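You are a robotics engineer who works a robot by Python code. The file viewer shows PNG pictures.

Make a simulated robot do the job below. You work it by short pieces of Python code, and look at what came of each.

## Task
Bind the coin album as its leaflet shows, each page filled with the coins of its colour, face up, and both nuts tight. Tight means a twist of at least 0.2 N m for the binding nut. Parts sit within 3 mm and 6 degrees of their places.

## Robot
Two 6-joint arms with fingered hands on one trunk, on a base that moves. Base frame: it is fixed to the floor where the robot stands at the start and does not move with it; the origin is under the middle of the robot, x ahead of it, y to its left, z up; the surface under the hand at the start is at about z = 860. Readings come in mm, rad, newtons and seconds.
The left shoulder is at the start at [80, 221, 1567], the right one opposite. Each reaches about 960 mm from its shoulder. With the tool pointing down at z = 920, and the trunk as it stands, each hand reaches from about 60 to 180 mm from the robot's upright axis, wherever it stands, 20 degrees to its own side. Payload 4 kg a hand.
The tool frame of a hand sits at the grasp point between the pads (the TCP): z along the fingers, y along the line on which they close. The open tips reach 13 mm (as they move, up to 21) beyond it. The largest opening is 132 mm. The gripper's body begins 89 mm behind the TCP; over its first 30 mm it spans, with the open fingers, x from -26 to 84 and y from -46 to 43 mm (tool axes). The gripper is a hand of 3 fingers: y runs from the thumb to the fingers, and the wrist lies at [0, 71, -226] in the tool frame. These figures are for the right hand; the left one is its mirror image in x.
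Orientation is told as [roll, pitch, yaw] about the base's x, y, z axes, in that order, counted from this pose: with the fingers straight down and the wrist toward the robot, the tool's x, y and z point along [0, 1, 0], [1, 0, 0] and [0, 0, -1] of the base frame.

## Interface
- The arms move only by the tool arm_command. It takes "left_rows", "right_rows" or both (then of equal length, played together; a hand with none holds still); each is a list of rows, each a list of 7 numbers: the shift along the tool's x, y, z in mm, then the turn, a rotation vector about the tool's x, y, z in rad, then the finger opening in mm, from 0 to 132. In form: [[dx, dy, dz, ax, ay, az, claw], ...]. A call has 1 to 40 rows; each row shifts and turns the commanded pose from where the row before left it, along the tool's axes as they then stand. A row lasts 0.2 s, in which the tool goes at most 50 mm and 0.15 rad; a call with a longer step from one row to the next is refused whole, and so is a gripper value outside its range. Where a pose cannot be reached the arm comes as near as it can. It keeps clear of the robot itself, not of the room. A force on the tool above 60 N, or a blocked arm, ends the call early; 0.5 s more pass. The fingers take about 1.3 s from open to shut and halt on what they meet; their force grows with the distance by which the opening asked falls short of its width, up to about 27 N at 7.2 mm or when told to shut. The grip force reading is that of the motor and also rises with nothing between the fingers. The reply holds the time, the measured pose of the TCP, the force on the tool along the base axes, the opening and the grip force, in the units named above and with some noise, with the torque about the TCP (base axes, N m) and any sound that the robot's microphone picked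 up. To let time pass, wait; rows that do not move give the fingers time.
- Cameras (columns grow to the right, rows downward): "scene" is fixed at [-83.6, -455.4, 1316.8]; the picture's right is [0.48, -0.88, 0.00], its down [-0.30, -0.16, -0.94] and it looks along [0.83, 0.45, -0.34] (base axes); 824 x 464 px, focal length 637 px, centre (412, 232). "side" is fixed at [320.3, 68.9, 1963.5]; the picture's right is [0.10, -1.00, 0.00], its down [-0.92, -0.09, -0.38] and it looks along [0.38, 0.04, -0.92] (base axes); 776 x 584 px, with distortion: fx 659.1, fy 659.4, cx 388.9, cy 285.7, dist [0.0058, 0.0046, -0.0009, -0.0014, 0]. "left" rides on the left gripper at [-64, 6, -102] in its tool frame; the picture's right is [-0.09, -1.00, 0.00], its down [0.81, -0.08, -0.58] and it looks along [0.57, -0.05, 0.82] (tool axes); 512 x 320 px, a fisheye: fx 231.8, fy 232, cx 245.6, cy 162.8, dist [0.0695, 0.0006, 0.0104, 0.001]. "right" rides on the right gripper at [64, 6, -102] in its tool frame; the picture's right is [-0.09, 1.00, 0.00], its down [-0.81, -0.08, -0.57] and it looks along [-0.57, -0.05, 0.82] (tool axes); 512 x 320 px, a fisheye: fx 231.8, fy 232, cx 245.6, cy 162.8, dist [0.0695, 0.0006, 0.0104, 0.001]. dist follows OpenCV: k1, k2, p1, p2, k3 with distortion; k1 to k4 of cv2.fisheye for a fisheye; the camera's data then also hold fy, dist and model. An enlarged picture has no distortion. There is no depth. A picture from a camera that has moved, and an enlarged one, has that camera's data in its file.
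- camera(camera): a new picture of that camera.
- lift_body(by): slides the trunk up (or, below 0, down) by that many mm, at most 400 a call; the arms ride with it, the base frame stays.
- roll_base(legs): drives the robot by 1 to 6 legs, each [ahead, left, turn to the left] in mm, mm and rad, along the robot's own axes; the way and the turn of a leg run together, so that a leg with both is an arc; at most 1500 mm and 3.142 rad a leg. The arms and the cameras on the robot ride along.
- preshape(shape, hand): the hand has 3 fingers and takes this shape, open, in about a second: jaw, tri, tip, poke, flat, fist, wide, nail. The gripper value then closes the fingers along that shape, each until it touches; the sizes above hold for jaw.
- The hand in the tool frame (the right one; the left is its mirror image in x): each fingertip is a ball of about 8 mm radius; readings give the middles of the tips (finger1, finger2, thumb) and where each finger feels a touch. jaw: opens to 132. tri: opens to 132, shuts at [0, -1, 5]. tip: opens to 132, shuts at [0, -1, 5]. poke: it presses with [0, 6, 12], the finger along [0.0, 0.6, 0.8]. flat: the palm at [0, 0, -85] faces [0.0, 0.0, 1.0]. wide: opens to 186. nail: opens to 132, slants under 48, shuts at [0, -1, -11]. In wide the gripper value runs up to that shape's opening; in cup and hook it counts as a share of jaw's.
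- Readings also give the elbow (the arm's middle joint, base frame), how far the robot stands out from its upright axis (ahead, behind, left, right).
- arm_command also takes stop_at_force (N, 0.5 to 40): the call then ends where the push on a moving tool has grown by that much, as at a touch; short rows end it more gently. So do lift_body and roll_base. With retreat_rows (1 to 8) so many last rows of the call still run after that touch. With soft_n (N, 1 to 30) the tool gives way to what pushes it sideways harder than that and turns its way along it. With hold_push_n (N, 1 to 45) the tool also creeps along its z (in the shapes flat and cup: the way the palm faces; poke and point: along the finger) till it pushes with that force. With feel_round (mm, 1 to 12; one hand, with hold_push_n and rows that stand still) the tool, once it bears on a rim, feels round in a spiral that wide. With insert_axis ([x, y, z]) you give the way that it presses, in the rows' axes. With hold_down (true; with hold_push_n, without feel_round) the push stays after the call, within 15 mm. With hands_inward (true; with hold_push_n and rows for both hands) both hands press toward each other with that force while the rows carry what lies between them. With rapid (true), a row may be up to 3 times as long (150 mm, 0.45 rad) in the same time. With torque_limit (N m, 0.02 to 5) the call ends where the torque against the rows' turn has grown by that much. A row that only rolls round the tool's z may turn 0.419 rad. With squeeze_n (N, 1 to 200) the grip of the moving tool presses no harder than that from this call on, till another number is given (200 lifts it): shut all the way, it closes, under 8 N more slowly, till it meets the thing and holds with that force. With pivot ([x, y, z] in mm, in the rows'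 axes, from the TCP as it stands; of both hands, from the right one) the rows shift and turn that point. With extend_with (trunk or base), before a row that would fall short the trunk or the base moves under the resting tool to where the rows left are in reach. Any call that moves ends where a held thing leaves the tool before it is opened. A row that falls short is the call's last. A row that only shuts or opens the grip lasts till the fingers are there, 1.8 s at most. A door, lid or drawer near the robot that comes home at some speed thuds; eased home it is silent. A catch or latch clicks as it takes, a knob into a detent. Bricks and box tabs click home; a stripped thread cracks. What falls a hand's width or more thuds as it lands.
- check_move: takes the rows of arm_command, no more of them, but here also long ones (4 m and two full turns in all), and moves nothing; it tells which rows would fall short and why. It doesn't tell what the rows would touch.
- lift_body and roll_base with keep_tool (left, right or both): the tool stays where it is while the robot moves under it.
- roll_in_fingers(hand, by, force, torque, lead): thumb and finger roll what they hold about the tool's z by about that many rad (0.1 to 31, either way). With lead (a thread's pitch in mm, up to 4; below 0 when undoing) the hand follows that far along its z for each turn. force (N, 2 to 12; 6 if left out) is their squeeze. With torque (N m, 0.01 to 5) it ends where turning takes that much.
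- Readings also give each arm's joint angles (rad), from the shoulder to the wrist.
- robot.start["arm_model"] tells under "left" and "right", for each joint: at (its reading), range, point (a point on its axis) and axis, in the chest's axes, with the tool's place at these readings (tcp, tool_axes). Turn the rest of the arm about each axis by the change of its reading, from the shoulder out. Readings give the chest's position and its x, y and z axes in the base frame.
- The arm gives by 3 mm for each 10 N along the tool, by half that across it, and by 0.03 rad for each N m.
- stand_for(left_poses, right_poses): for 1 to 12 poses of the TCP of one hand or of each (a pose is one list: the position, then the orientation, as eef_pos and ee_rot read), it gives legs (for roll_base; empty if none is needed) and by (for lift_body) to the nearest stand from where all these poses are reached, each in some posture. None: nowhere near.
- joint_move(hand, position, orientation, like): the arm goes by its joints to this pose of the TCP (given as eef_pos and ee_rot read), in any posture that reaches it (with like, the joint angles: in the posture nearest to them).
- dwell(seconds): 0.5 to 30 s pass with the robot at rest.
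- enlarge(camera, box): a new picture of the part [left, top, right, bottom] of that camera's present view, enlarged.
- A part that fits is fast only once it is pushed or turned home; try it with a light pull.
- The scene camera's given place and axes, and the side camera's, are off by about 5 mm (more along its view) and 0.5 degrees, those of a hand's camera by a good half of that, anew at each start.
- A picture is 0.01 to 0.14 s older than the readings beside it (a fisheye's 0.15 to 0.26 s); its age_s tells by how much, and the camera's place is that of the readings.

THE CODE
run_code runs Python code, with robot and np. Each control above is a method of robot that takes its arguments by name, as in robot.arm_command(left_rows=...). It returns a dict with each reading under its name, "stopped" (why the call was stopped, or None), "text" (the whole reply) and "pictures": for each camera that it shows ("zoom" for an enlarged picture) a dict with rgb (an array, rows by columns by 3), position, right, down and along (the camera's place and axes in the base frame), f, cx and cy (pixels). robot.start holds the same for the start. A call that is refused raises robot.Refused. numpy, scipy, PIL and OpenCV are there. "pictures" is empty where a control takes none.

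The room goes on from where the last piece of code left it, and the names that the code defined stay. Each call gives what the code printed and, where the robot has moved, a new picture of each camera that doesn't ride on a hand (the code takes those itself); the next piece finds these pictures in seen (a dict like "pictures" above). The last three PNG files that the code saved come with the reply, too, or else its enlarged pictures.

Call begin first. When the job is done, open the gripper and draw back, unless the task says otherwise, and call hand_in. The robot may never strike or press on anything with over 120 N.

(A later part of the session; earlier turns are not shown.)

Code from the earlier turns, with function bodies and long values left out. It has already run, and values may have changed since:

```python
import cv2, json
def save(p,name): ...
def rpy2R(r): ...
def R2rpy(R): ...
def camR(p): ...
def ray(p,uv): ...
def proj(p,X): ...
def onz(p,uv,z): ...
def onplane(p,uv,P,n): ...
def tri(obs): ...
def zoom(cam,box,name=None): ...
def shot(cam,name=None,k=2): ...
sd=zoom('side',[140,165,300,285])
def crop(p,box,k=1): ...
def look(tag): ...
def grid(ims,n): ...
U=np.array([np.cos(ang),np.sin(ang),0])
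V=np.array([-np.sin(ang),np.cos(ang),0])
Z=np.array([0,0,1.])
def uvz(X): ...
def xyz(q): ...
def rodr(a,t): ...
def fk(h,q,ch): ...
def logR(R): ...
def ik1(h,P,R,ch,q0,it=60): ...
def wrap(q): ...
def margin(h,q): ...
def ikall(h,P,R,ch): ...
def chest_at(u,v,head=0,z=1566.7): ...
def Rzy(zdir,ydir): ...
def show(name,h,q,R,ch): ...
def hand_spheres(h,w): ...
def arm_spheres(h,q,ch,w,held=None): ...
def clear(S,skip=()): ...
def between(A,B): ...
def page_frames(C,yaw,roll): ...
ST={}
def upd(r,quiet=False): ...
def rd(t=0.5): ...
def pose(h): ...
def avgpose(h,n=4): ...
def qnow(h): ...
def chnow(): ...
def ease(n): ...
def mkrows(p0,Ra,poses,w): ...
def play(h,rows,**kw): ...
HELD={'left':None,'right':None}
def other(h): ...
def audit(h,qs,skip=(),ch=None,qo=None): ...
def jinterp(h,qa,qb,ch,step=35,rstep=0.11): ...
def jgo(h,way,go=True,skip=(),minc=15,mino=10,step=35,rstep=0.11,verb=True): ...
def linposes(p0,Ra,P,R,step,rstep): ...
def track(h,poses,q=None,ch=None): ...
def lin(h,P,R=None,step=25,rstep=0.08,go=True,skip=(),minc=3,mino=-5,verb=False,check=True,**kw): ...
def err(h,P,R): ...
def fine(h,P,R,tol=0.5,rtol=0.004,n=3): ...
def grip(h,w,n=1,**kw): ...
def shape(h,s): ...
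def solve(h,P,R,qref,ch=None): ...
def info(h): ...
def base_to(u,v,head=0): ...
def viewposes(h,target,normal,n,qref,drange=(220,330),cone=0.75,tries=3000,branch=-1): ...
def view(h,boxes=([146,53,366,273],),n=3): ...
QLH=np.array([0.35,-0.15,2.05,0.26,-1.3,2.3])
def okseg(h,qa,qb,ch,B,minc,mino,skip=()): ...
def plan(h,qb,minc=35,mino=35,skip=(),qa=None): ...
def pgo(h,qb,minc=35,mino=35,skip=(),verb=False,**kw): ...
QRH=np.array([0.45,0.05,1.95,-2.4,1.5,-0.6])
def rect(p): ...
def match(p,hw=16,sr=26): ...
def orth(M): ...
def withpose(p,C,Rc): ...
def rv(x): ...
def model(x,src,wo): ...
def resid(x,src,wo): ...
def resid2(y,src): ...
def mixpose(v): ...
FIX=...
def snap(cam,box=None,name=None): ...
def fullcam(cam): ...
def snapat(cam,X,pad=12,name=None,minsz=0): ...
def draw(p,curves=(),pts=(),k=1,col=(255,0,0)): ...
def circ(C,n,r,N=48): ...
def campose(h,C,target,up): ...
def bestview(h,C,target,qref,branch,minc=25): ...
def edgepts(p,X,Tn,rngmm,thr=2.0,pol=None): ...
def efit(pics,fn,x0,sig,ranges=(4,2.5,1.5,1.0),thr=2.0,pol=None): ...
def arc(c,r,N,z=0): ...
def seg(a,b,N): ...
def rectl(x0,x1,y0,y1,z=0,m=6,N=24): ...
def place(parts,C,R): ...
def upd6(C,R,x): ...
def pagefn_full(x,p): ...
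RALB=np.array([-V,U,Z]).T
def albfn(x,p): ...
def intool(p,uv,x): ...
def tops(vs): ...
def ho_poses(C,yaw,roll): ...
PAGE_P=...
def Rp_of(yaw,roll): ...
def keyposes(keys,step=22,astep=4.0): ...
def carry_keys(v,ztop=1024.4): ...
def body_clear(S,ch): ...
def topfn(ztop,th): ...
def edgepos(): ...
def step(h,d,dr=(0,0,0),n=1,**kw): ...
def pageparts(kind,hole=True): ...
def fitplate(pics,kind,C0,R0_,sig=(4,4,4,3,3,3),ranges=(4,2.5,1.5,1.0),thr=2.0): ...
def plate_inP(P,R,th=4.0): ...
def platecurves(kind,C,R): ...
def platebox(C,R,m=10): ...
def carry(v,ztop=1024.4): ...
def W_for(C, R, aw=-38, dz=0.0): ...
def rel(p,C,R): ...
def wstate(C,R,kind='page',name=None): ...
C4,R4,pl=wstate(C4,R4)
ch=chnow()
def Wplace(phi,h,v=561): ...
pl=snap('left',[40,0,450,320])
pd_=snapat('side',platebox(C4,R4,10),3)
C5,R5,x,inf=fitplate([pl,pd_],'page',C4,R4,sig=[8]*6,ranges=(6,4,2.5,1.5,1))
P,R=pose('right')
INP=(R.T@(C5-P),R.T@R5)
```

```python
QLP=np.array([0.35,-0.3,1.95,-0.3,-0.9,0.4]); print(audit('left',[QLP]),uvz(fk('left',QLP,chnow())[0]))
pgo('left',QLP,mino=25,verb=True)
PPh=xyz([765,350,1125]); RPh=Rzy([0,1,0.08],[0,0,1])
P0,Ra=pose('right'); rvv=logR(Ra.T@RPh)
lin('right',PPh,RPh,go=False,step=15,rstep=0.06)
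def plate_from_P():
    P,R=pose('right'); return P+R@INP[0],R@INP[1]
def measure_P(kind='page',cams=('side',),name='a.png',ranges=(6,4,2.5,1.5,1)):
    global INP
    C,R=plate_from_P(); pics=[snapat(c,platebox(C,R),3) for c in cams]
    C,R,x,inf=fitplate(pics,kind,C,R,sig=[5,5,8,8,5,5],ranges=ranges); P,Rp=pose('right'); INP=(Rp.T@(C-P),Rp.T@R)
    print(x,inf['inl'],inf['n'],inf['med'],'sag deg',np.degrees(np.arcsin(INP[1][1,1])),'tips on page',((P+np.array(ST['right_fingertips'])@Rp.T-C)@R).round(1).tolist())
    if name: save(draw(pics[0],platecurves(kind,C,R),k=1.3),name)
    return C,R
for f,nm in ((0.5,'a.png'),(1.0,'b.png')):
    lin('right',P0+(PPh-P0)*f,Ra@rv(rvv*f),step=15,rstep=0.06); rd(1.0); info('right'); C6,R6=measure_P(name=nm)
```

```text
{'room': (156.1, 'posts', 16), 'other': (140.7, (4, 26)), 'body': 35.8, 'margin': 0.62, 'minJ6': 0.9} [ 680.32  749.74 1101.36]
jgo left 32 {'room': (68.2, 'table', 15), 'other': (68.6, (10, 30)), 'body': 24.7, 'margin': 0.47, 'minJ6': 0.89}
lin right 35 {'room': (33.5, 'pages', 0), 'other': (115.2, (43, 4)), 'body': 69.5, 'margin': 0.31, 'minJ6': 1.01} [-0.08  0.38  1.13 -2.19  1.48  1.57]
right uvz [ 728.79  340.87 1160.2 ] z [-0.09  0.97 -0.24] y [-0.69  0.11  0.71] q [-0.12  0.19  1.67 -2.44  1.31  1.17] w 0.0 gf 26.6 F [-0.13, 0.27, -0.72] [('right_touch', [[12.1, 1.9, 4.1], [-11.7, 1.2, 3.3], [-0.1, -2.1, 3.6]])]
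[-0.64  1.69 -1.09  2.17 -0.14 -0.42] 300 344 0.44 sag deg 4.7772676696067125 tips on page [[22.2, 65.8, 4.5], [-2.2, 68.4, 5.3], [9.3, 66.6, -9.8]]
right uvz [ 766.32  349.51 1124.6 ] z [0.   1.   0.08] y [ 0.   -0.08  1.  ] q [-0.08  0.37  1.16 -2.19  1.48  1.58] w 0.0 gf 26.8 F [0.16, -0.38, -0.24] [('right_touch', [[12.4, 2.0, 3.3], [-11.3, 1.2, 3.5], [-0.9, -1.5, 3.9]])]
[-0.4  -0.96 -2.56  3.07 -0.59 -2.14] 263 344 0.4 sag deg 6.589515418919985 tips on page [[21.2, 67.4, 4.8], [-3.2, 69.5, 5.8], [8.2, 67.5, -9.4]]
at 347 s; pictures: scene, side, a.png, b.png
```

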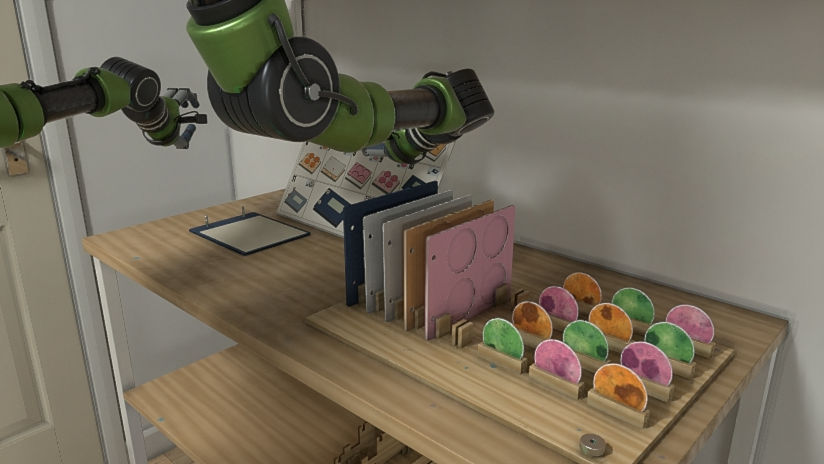

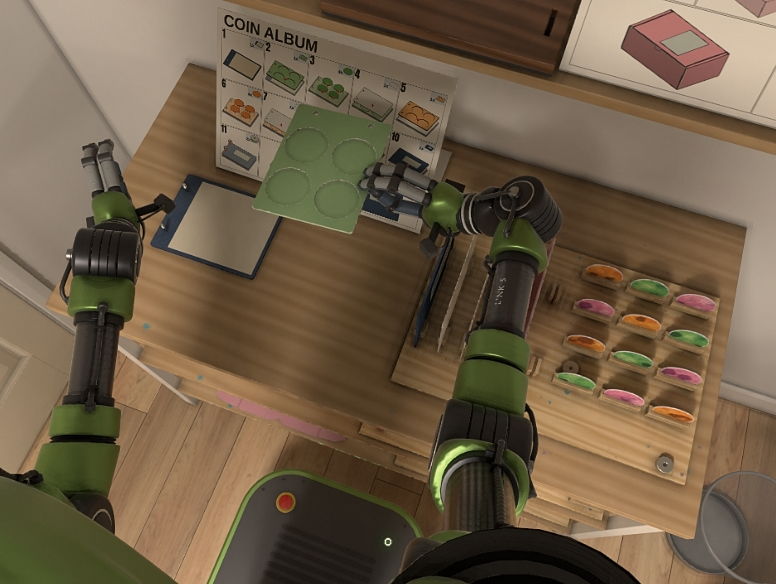

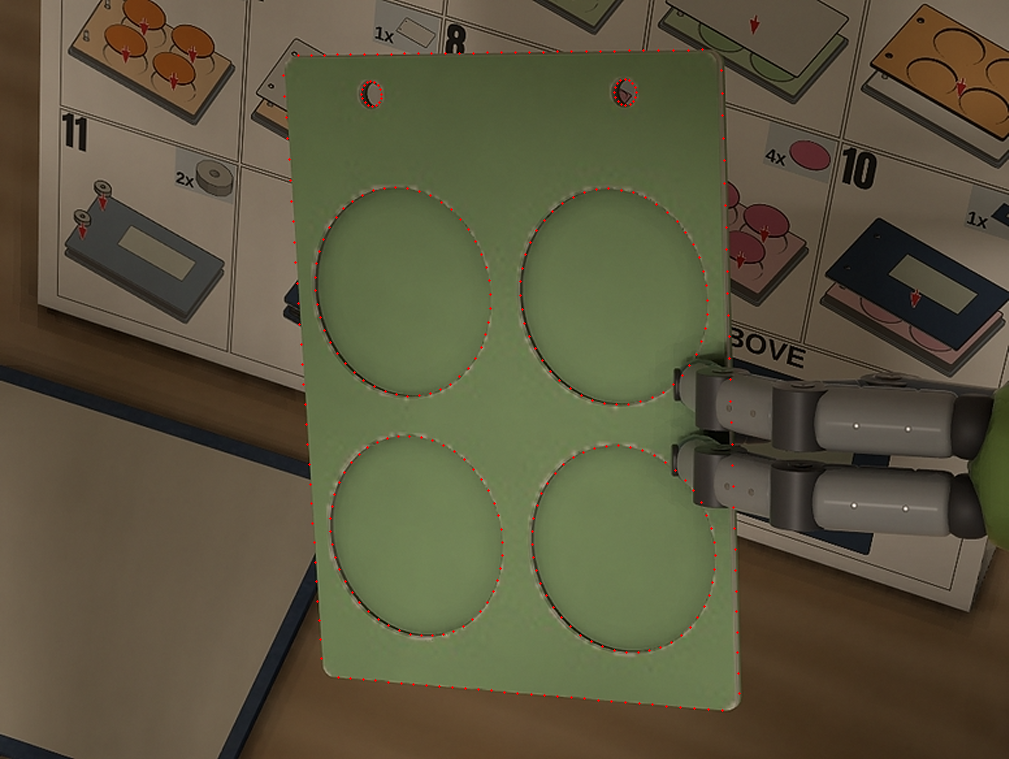

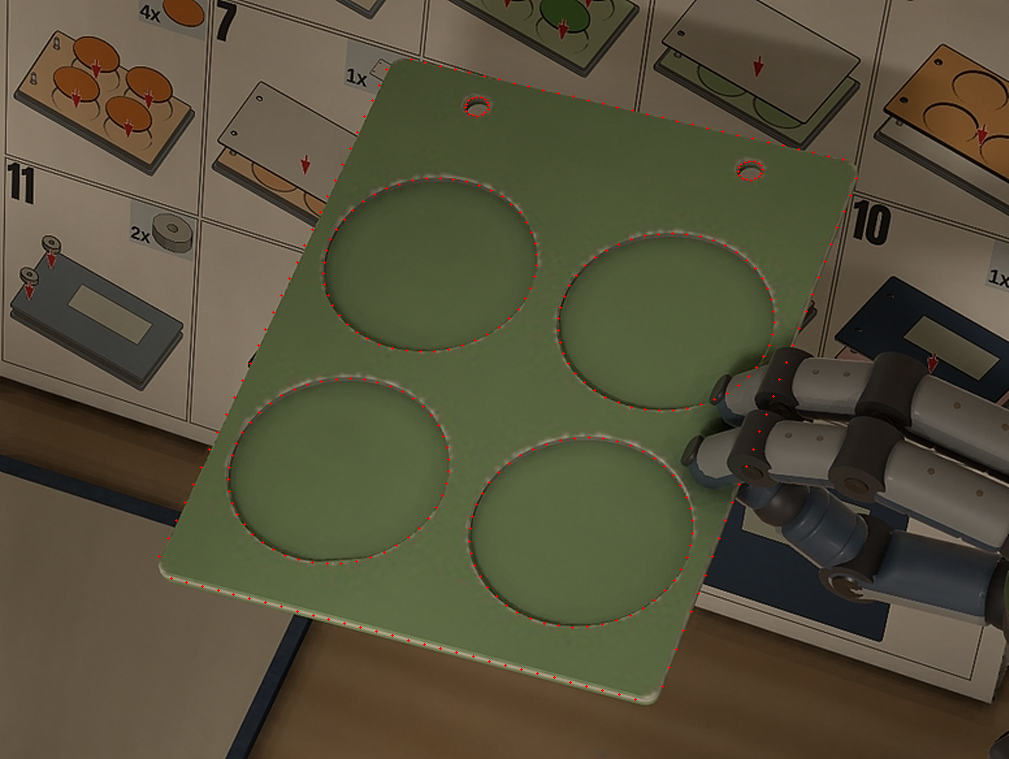

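```python
def Wpinch(C,R,th=4.0,aw=85.5):
    return C+R[:,0]*aw-R[:,2]*(th/2-0.3),np.array([np.cross(R[:,2],-R[:,0]),R[:,2],-R[:,0]]).T
PW,RW=Wpinch(C6,R6)
qw=solve('left',PW-60*RW[:,2],RW,[-0.44,-0.38,1.99,-0.45,-0.84,0.61]); print(qw)
pgo('left',qw,mino=25,verb=True)
lin('left',PW-35*RW[:,2],RW,mino=-20); rd()
pl=snap('left',[120,0,380,320]); pd_=snapat('side',platebox(C6,R6),3)
save(draw(pl,platecurves('page',C6,R6),k=1.7),'a.png'); save(draw(pd_,platecurves('page',C6,R6),k=1.3),'b.png')
print(pl['R'].T@(C6+R6[:,0]*100-pl['P']))
```

```text
[-0.63 -0.53  2.16 -0.56 -1.    0.85]
jgo left 19 {'room': (98.6, 'table', 16), 'other': (30.0, (10, 40)), 'body': 33.4, 'margin': 0.4, 'minJ6': 0.9}
[ 0.03  1.79 22.19]
at 353 s; pictures: scene, side, a.png, b.png
```

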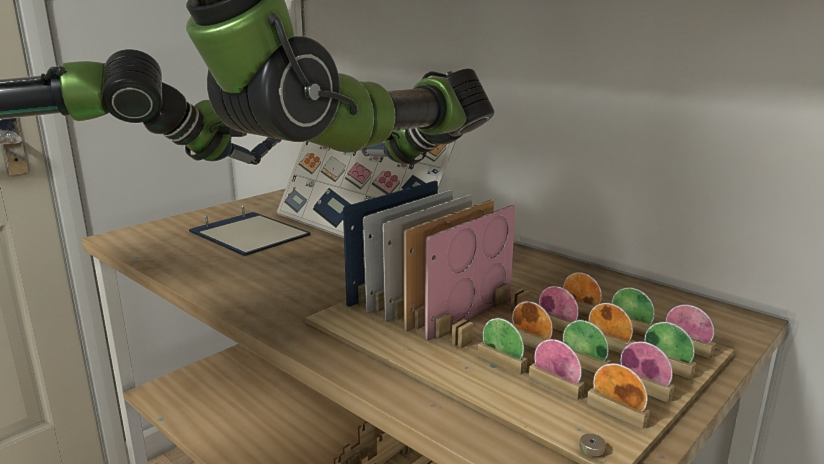

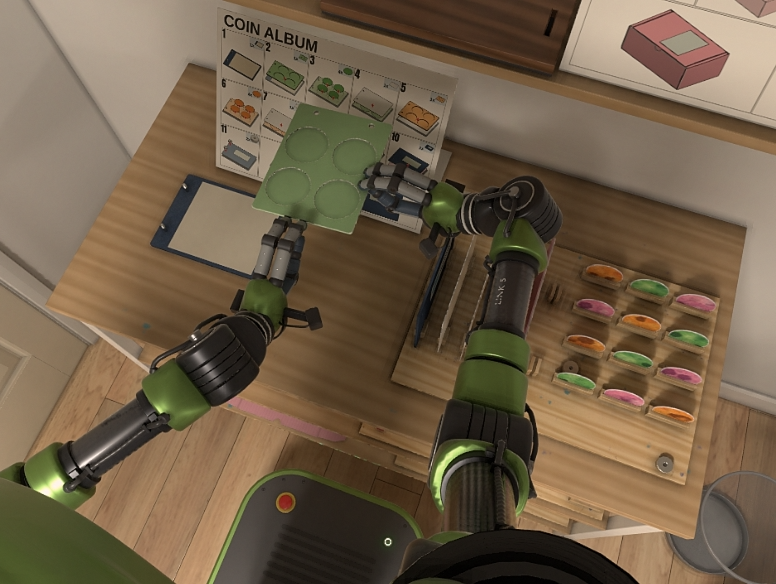

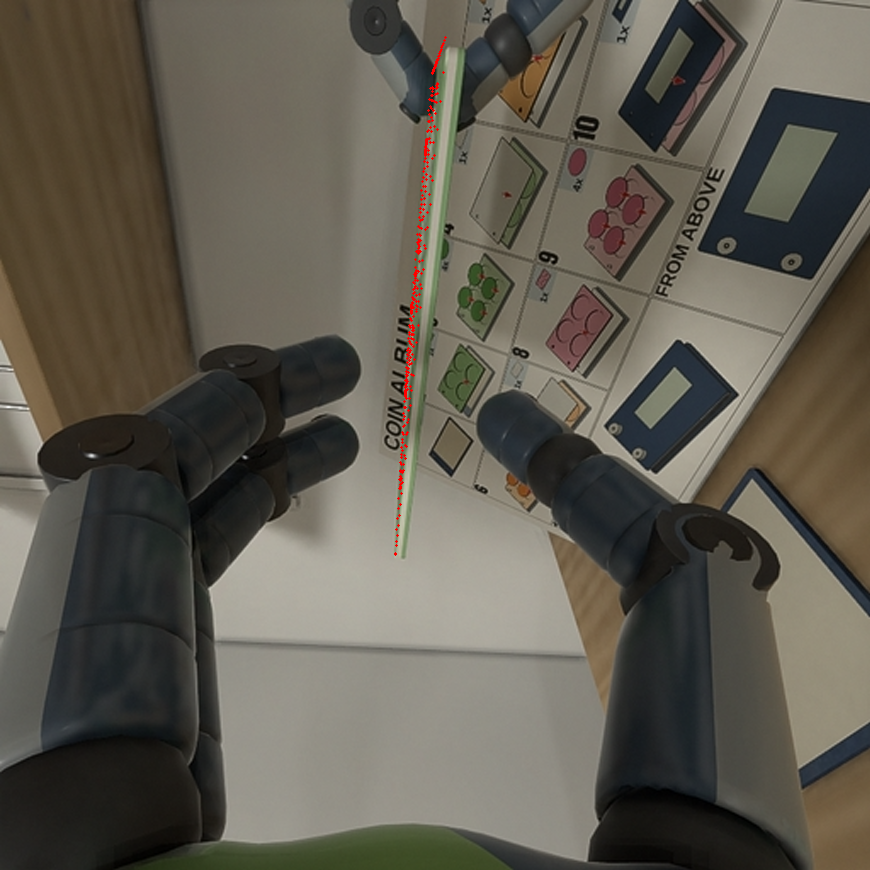

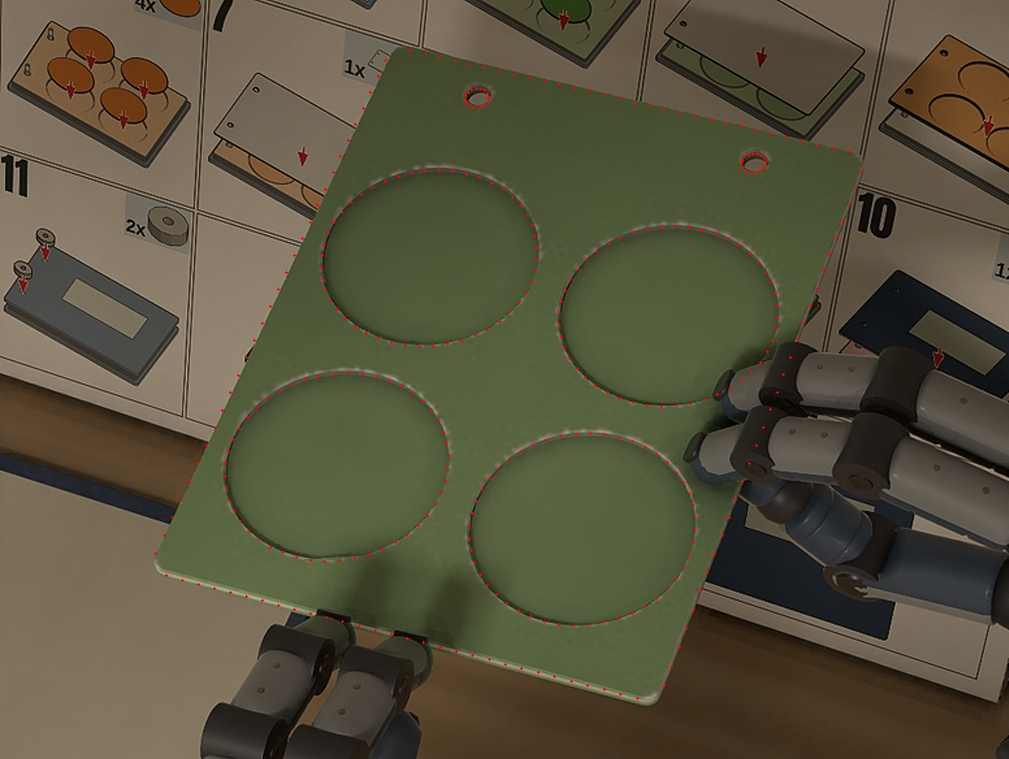

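```python
P,R=pose('left'); step('left',R[:,2]*33,n=5,stop_at_force=3)
grip('left',10); grip('left',0,n=3,squeeze_n=200); rd(); info('left'); info('right')
assert ST['left_gripper_force']>20 and all(t is not None for t in ST['left_touch'])
P,R=pose('left'); INW=(R.T@(C6-P),R.T@R6); print(INW)
grip('right',36); rd(); P,R=pose('right'); step('right',-R[:,2]*40,n=4); HELD['right']=None; rd(); info('left')
def measure_W(kind='page',cams=('side',),name='a.png',ranges=(6,4,2.5,1.5,1),sig=(4,4,8,4,8,4)):
    global INW
    P,Rw=pose('left'); C,R=P+Rw@INW[0],Rw@INW[1]; pics=[snapat(c,platebox(C,R),3) for c in cams]
    C,R,x,inf=fitplate(pics,kind,C,R,sig=sig,ranges=ranges); INW=(Rw.T@(C-P),Rw.T@R)
    print(x,inf['inl'],inf['n'],inf['med'],'sag deg',np.degrees(np.arcsin(INW[1][1,0])),'tips on page',((P+np.array(ST['left_fingertips'])@Rw.T-C)@R).round(1).tolist())
    if name: save(np.hstack([cv2.resize(draw(p,platecurves(kind,C,R),k=1.3),None,fx=760/(1.3*p['rgb'].shape[0]),fy=760/(1.3*p['rgb'].shape[0]))[:759] for p in pics]),name)
    return C,R
C7,R7=measure_W(ranges=(10,8,6,4,2.5,1.5,1))
```

```text
left uvz [ 684.02  418.11 1125.6 ] z [ 1.    0.04 -0.04] y [0.03 0.04 1.  ] q [-0.49 -0.41  2.08 -0.46 -0.95  0.68] w 2.9 gf 26.5 F [0.98, -1.41, -0.25] [('left_touch', [[-11.7, 2.3, 4.7], [10.3, 1.8, 4.1], [0.1, -1.5, 2.1]])]
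right uvz [ 767.04  349.9  1124.7 ] z [0.   1.   0.08] y [ 0.   -0.08  1.  ] q [-0.08  0.37  1.16 -2.19  1.48  1.58] w 0.1 gf 26.8 F [-1.17, 1.32, -0.84] [('right_touch', [[11.8, 1.8, 4.3], [-11.2, 0.9, 3.6], [-0.3, -1.3, 3.5]])]
(array([ 0.65,  1.09, 88.08]), array([[-0.  , -1.  , -0.  ],
       [ 0.01, -0.  ,  1.  ],
       [-1.  ,  0.  ,  0.01]]))
left uvz [ 683.51  418.08 1125.5 ] z [ 1.    0.04 -0.04] y [0.04 0.04 1.  ] q [-0.49 -0.41  2.08 -0.45 -0.96  0.68] w 2.9 gf 26.9 F [-0.29, 0.11, 0.05] [('left_touch', [[-11.9, 1.1, 2.4], [10.7, 2.2, 2.8], [0.1, -1.9, 3.9]])]
[12.12 13.14 18.22  7.76 -5.38 -5.45] 88 344 0.75 sag deg 3.3284716650521826 tips on page [[69.6, 3.0, -16.6], [71.1, -22.4, -14.6], [73.0, -11.0, -30.3]]
at 362 s; pictures: scene, side, a.png
```

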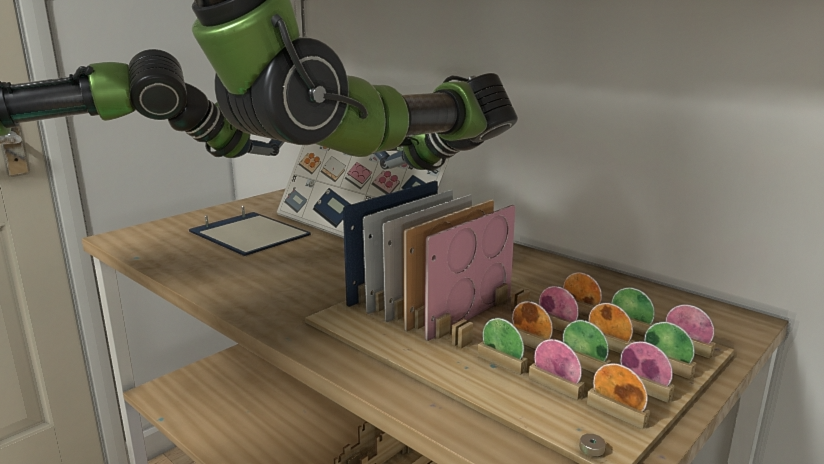

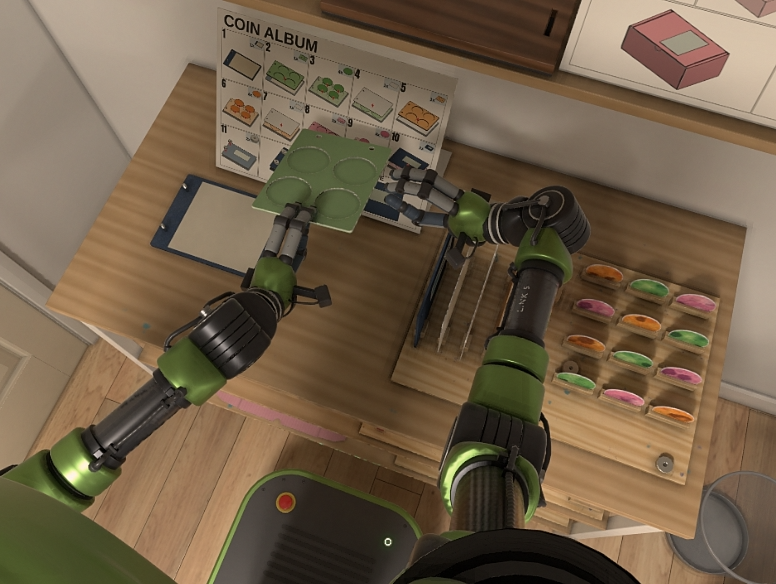

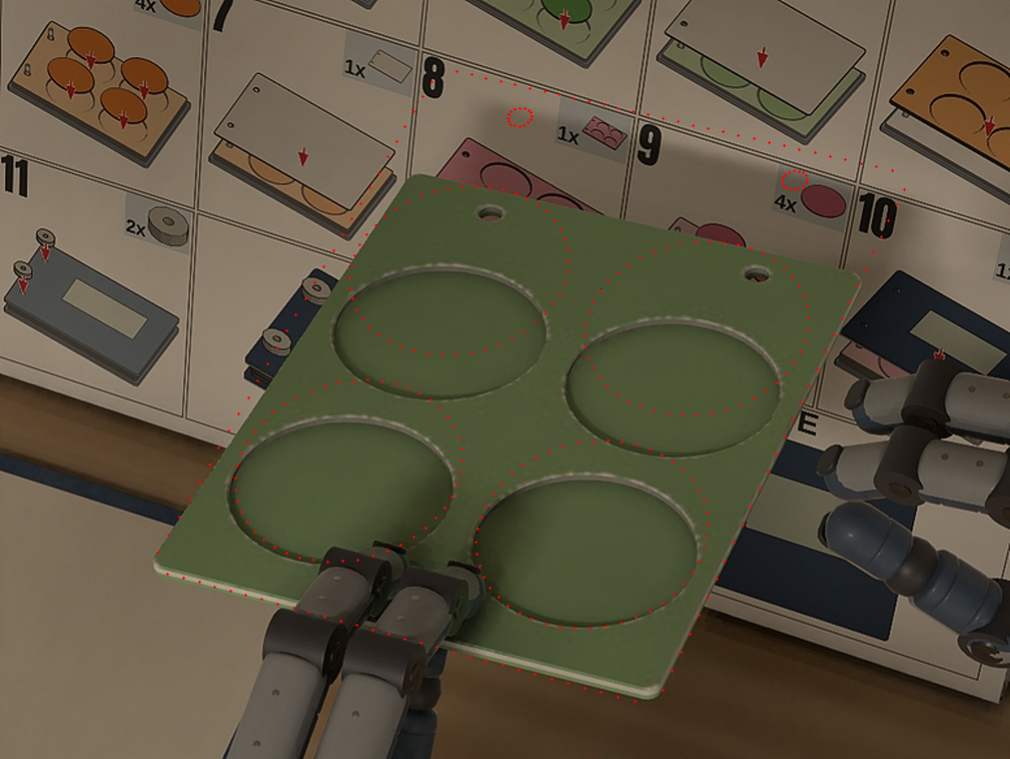

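```python
def escore(p,X,Tn):
    if 'sm2' not in p:
        sg=max(1.0,0.9*p['f']/np.median((X-p['position'])@np.array(p['along'])))
        s=cv2.GaussianBlur(p['rgb'].astype(np.float32),(0,0),0.9); gx_=cv2.Sobel(s,-1,1,0)/8; gy_=cv2.Sobel(s,-1,0,1)/8
        p['sm2']=[cv2.GaussianBlur(np.minimum(np.linalg.norm(gx_*np.cos(a)+gy_*np.sin(a),axis=2),6)-np.minimum(np.linalg.norm(-gx_*np.sin(a)+gy_*np.cos(a),axis=2),6),(0,0),sg) for a in np.arange(8)*np.pi/8]
    uv=proj(p,X); t=proj(p,X+0.1*Tn)-uv; k=np.round((np.arctan2(t[:,0],-t[:,1])%np.pi)/(np.pi/8)).astype(int)%8
    H,W=p['rgb'].shape[:2]; ok=(uv[:,0]>0)&(uv[:,1]>0)&(uv[:,0]<W-1)&(uv[:,1]<H-1); ui=np.round(uv[ok]).astype(int)
    return np.array(p['sm2'])[k[ok],ui[:,1],ui[:,0]].sum()/len(X) if 'sm3' not in p and p.__setitem__('sm3',np.array(p['sm2'])) else p['sm3'][k[ok],ui[:,1],ui[:,0]].sum()/len(X)
def coarse(pics,kind,C,R,piv,axes,grids):
    parts=pageparts(kind); best=(-1e9,)
    import itertools
    for g in itertools.product(*grids):
        Q=rv(sum(np.radians(a)*ax for a,ax in zip(g,axes))); C_,R_=piv+Q@(C-piv),Q@R; X,Tn=place(parts,C_,R_)
        s=sum(escore(p,X,Tn) for p in pics)
        if s>best[0]: best=(s,C_,R_,g)
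    return best
def measure_W(kind='page',cams=('side',),name='a.png',ranges=(3,2,1.2,0.8),sag=(-4,4),verb=True):
    global INW
    P,Rw=pose('left'); C,R=P+Rw@INW[0],Rw@INW[1]; piv=P+Rw[:,2]*4
    bx=np.vstack([piv+(platebox(C,R)-piv)@rv(Rw[:,0]*np.radians(a)).T for a in sag]); pics=[snapat(c,bx,3) for c in cams]
    s,C,R,g=coarse(pics,kind,C,R,piv,[Rw[:,0],Rw[:,1]],[np.arange(sag[0],sag[1]+.1,0.5),np.arange(-2,2.1,0.5)])
    C,R,x,inf=fitplate(pics,kind,C,R,sig=(3,3,3,3,3,3),ranges=ranges); INW=(Rw.T@(C-P),Rw.T@R)
    if verb: print('coarse',g,x,inf['inl'],inf['n'],inf['med'],'sag deg',np.degrees(np.arcsin(INW[1][1,0])).round(2),'tips on page',((P+np.array(ST['left_fingertips'])@Rw.T-C)@R).round(1).tolist())
    if name: save(np.hstack([cv2.resize(draw(p,platecurves(kind,C,R),k=1.3),None,fx=760/(1.3*p['rgb'].shape[0]),fy=760/(1.3*p['rgb'].shape[0]))[:758] for p in pics]),name)
    return C,R
INW=(np.array([0.65,1.09,88.08]),np.array([[0,-1,0],[0,0,1],[-1,0,0.]]))
C7,R7=measure_W(sag=(0,24))
P,R=pose('right'); lin('right',P+xyz([-30,-120,40])); pgo('right',QRH,verb=True); rd()
C7,R7=measure_W(cams=('side','scene')); info('left')
```

```text
coarse (np.float64(16.0), np.float64(0.0)) [-0.15  0.06  0.02  1.36  0.07  0.21] 283 344 0.28 sag deg 15.96 tips on page [[84.8, 13.4, 6.0], [84.8, -12.1, 6.4], [84.1, 0.1, -8.7]]
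jgo right 27 {'room': (38.3, 'pages', 6), 'other': (175.1, (6, 4)), 'body': 103.4, 'margin': 0.19, 'minJ6': 1.5}
coarse (np.float64(-0.5), np.float64(0.0)) [ 0.33  0.29  0.65  0.05  0.76 -0.08] 305 688 0.32 sag deg 15.03 tips on page [[86.7, 12.0, 5.4], [84.8, -11.2, 4.9], [82.9, -0.1, -8.9]]
left uvz [ 683.51  417.67 1125.5 ] z [ 1.    0.04 -0.04] y [0.04 0.04 1.  ] q [-0.49 -0.41  2.08 -0.45 -0.96  0.68] w 2.6 gf 27.1 F [0.0, 0.25, 0.05] [('left_touch', [[-11.9, 2.1, 2.6], [11.0, 1.2, 3.2], [-0.3, -2.9, 3.5]])]
at 371 s; pictures: scene, side
```

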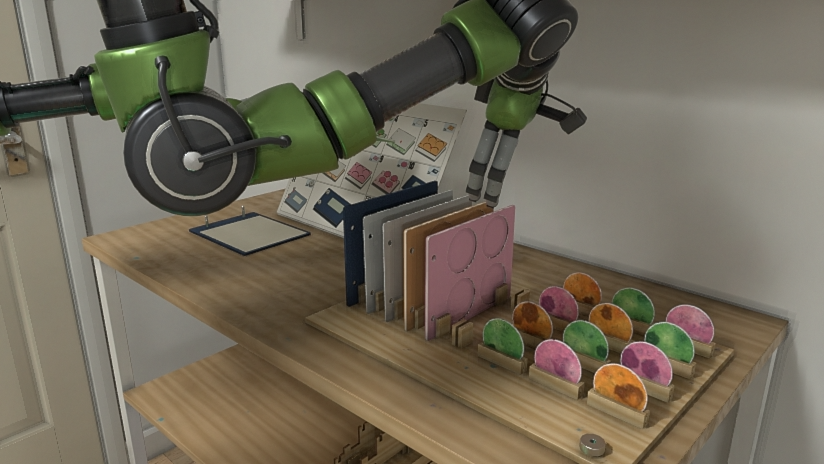

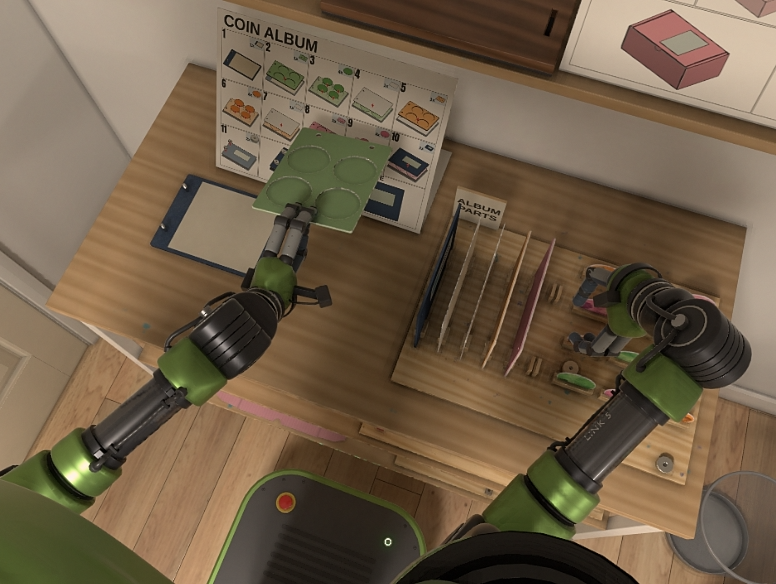

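```python
QRP=np.array([0.65,0.2,2.05,-2.4,1.5,-0.6]); c2=(chnow()[0]-Z*90,chnow()[1]); print(audit('right',[QRP]),audit('right',[QRP],ch=c2),uvz(fk('right',QRP,c2)[0]))
pgo('right',QRP)
def held_plate():
    pts=np.array([(a,t,-2) for a in np.linspace(-99,99,9) for t in np.linspace(-76,76,7) if (abs(a)>98 or abs(t)>75) and not (a>98 and abs(t)<30)],float)
    return np.c_[INW[0]+pts@INW[1].T,np.full(len(pts),4)]
HELD['left']=held_plate()
ALB=(xyz([731.38,643.48,865.6]),RALB.copy())
def plate_target(theta,hz,du=0,dv=0,dyaw=0,th=4.0):
    # plate pose with the holes' underside over the posts at height hz, free end raised by theta (deg)
    A,Ra=ALB; Ra=rv(Z*dyaw)@Ra; R=Ra@rv([0,-np.radians(theta),0])
    H=A+ALB[1]@np.array([-88,0,0])+U*du+V*dv; H[2]=hz
    return H-R@np.array([-88,0,-th]),R
def tool_for(C,R):
    Rw=R@INW[1].T; return C-Rw@INW[0],Rw
Pt,Rt=tool_for(*plate_target(12,889+25)); print(uvz(Pt),uvz(Rt.T))
q0=qnow('left'); P0,Ra=pose('left')
def swing(P0,Ra,Pt,Rt):
    mid=xyz([690,520,1075]); rvv=logR(Rt@Ra.T)
    Rm=rv(rvv*0.75)@Ra
    return linposes(P0,Ra,mid,Rm,15,0.05)+linposes(mid,Rm,Pt+Z*50,Rt,15,0.05)+linposes(Pt+Z*50,Rt,Pt,Rt,10,0.05)
ps=swing(P0,Ra,Pt,Rt); qs=track('left',ps,q=solve('left',P0,Ra,q0,c2),ch=c2); print(len(qs),audit('left',qs,ch=c2))
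for q in qs[::6]: print(q,audit('left',[q],ch=c2)['room'])
```

```text
{'room': (107.7, 'shelf', 16), 'other': (292.6, (20, 3)), 'body': 150.1, 'margin': 0.46, 'minJ6': 1.5} {'room': (133.8, 'pages', 10), 'other': (292.6, (20, 3)), 'body': 150.1, 'margin': 0.46, 'minJ6': 1.5} [ 701.33 -123.09 1111.72]
[731.54 559.94 952.39] [[-1.    0.    0.01]
 [ 0.01 -0.05  1.  ]
 [ 0.01  1.    0.05]]
46 {'room': (17.5, 'posts', 22), 'other': (239.3, (3, 20)), 'body': 54.9, 'margin': 0.18, 'minJ6': 1.22}
[-0.49 -0.36  2.31 -0.41 -1.22  0.57] (58.9, 'leaf4', 24)
[-0.57 -0.31  2.24 -0.59 -1.33  0.81] (44.9, 'leaf4', 24)
[-0.62 -0.21  2.11 -0.76 -1.5   1.06] (36.2, 'leaf4', 24)
[-0.61 -0.08  1.94 -0.87 -1.67  1.26] (44.5, 'leaf4', 24)
[-0.57  0.03  1.77 -0.91 -1.79  1.42] (61.1, 'leaf3', 24)
[-0.51  0.12  1.61 -0.92 -1.83  1.55] (68.5, 'leaf3', 24)
[-0.4   0.34  1.15 -0.87 -1.8   1.83] (51.7, 'pages', 3)
[-0.38  0.44  0.88 -0.84 -1.71  1.99] (36.6, 'posts', 22)
at 373 s; pictures: scene, side
```

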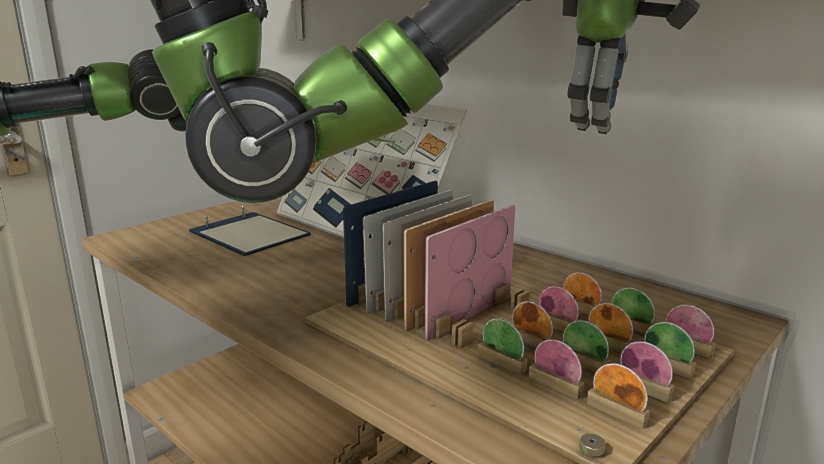

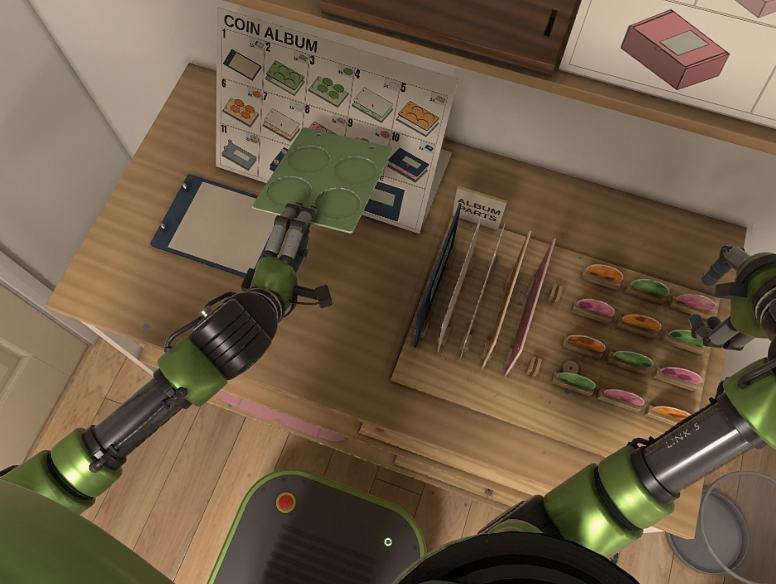

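```python
r=upd(robot.lift_body(by=-90,keep_tool='left')); info('left'); print(ST['chest position'])
P0,Ra=pose('left'); ps=swing(P0,Ra,Pt,Rt); qs=track('left',ps); a=audit('left',qs); print(a); assert a['room'][0]>12
r=play('left',mkrows(P0,Ra,ps,0)); rd(1.0); info('left'); print(err('left',Pt,Rt))
C8,R8=measure_W(cams=('side','scene'))
def holes(C,R,th=4.0): return np.array([C+R@np.array([-88,s*45,-th]) for s in (-1,1)])
def posts(z=889): 
    X=np.array([ALB[0]+ALB[1]@np.array([-88,s*45,0]) for s in (-1,1)]); X[:,2]=z; return X
print(uvz(holes(C8,R8)),uvz(posts()))
pl=snapat('left',np.vstack([posts(860),holes(C8,R8)+Z*10]),8)
save(draw(pl,platecurves('page',C8,R8)+[circ(X,Z,3,16) for X in posts()]+[circ(X,Z,3,16) for X in posts(865.6)],k=1.8),'b.png')
```

```text
left uvz [ 682.2   418.78 1126.7 ] z [ 1.    0.04 -0.04] y [0.04 0.04 1.  ] q [-0.49 -0.38  2.33 -0.39 -1.21  0.55] w 1.0 gf 26.8 F [-0.1, -0.7, 1.1] [('left_touch', [[-11.8, 1.5, 2.2], [11.1, 0.4, 3.4], [-0.4, -2.8, 4.7]])]
[246.0, 247.9, 1478.1]
{'room': (17.5, 'posts', 22), 'other': (239.3, (3, 20)), 'body': 54.9, 'margin': 0.18, 'minJ6': 1.22}
left uvz [732.94 560.61 951.6 ] z [0.01 1.   0.05] y [ 0.01 -0.05  1.  ] q [-0.38  0.45  0.79 -0.84 -1.66  2.05] w 1.7 gf 27.2 F [0.03, -0.21, -0.08] [('left_touch', [[-12.4, 0.8, 2.6], [11.5, 0.9, 3.4], [0.2, -2.3, 4.5]])]
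(array([-1.53, -0.3 ,  0.79]), array([0.  , 0.  , 0.01]))
coarse (np.float64(-3.5), np.float64(0.0)) [ 0.45 -0.3   0.84 -0.24  0.55 -0.  ] 380 688 0.37 sag deg 11.21 tips on page [[84.4, 12.4, 5.2], [83.6, -11.3, 5.3], [82.8, -0.0, -9.4]]
[[689.12 734.36 924.68]
 [779.12 733.48 924.56]] [[686.38 731.48 889.  ]
 [776.38 731.48 889.  ]]
at 386 s; pictures: scene, side, b.png
```

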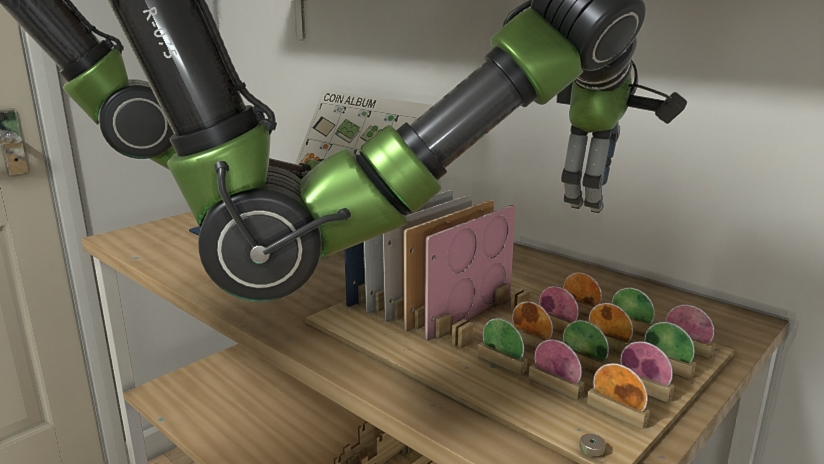

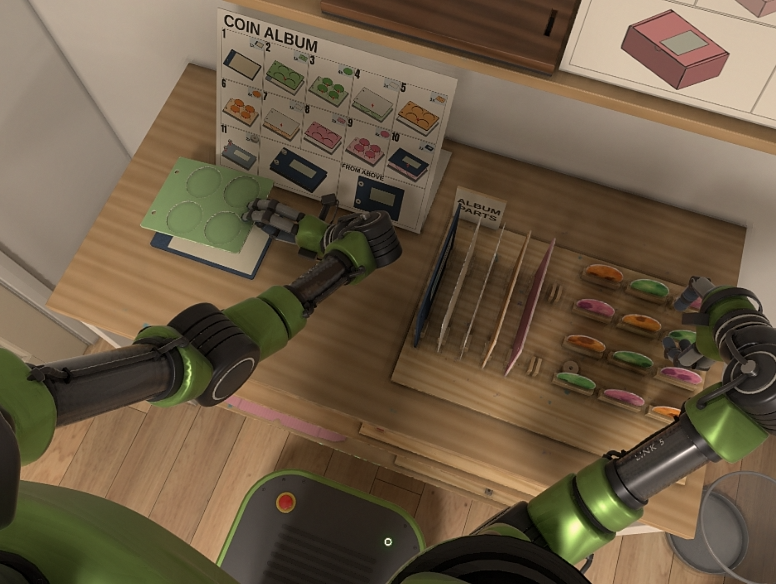

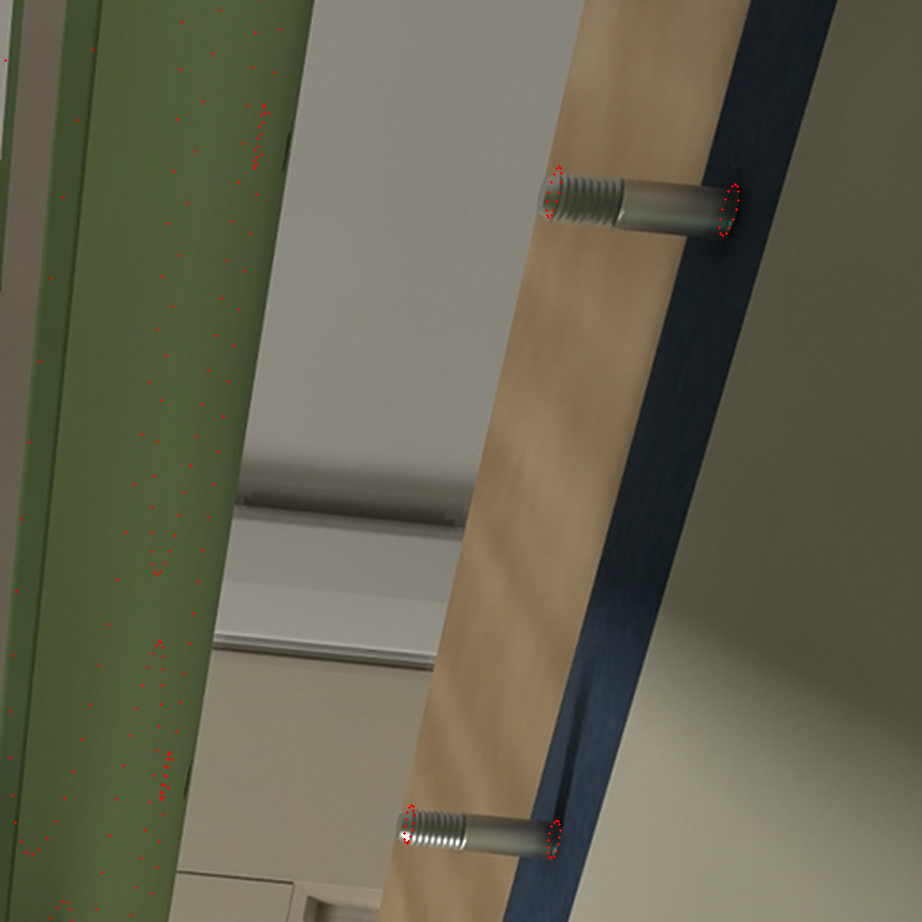

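```python
sdc=withpose(dict(sd),*FIX['side'])
albparts=rectl(-69.83,97.77,-73.8,73.8,m=3,N=30)+[rectl(-103.7,103.7,-80.8,80.8)[i] for i in (2,3)]
fn=lambda x,p: place(albparts,*upd6(*ALB,x))
x,inf=efit([sdc],fn,np.zeros(6),[3,3,0.05,0.01,0.01,1],ranges=(3,2,1,0.7)); print(x,inf)
A2,RA2=upd6(*ALB,x); print(uvz(A2),uvz(RA2.T))
FIX['side']=(FIX['side'][0]-(A2-ALB[0]),FIX['side'][1]); sdc=withpose(dict(sd),*FIX['side'])
ZT=890.3
def postcurves(): return [circ(X,Z,2.2,12) for X in posts(ZT)]+[circ(X,Z,3,16) for X in posts(880)]+[circ(X,Z,3,16) for X in posts(865.6)]
im=draw(sdc,postcurves(),k=3); save(im[200:1100,200:900],'a.png')
def fitheld(kind,th,name='b.png',verb=True,sag=(-3,3)):
    global INW
    P,Rw=pose('left'); C,R=P+Rw@INW[0],Rw@INW[1]; piv=P+Rw[:,2]*4
    ps=snapat('side',platebox(C,R,4),2)
    s,C,R,g=coarse([ps],kind,C,R,piv,[Rw[:,0],Rw[:,1]],[np.arange(sag[0],sag[1]+.1,0.5),np.arange(-1.5,1.6,0.5)])
    pl=snapat('left',np.vstack([posts(862),holes(C,R)+Z*8]),10)
    top=pageparts(kind); und=[seg([-100,-72,-th],[-100,72,-th],120)]
    C0,R0_=C,R
    fn=lambda x,p: place(top if p['cam']=='side' else und,*upd6(C0,R0_,x))
    x,inf=efit([ps,pl],fn,np.zeros(6),[3]*6,ranges=(3.5,2.5,1.5,0.8)); C,R=upd6(C0,R0_,x); INW=(Rw.T@(C-P),Rw.T@R)
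    d=uvz(holes(C,R,th)-posts(ZT))
    if verb: print('inl',inf['inl'],inf['n'],inf['med'],'sag',np.degrees(np.arcsin(INW[1][1,0])).round(1),'tilt',np.degrees(np.arcsin(R[2,0])).round(1),'holes-posts',d.round(2).tolist())
    if name:
        a=draw(ps,platecurves(kind,C,R)+postcurves(),k=1.3); b=draw(pl,postcurves()+[place(und,C,R)[0][::4]]+[circ(X,R[:,2],3.7,12) for X in holes(C,R,th)],k=759/512)
        save(np.hstack([a[:758],b[:758]]),name)
    return C,R,d
C8,R8,d=fitheld('page',4.0)
```

```text
[-0.15 -0.01  0.01  0.    0.   -0.09] {'inl': 139, 'n': 168, 'med': 0.43, 'sd': array([0.06, 0.06, 0.05, 0.01, 0.01, 0.09])}
[731.37 643.63 865.61] [[-0. -1. -0.]
 [ 1. -0.  0.]
 [-0. -0.  1.]]
inl 425 464 0.17 sag 11.2 tilt 8.2 holes-posts [[2.6, 2.56, 34.76], [2.59, 1.7, 34.49]]
at 386 s; pictures: a.png, b.png
```

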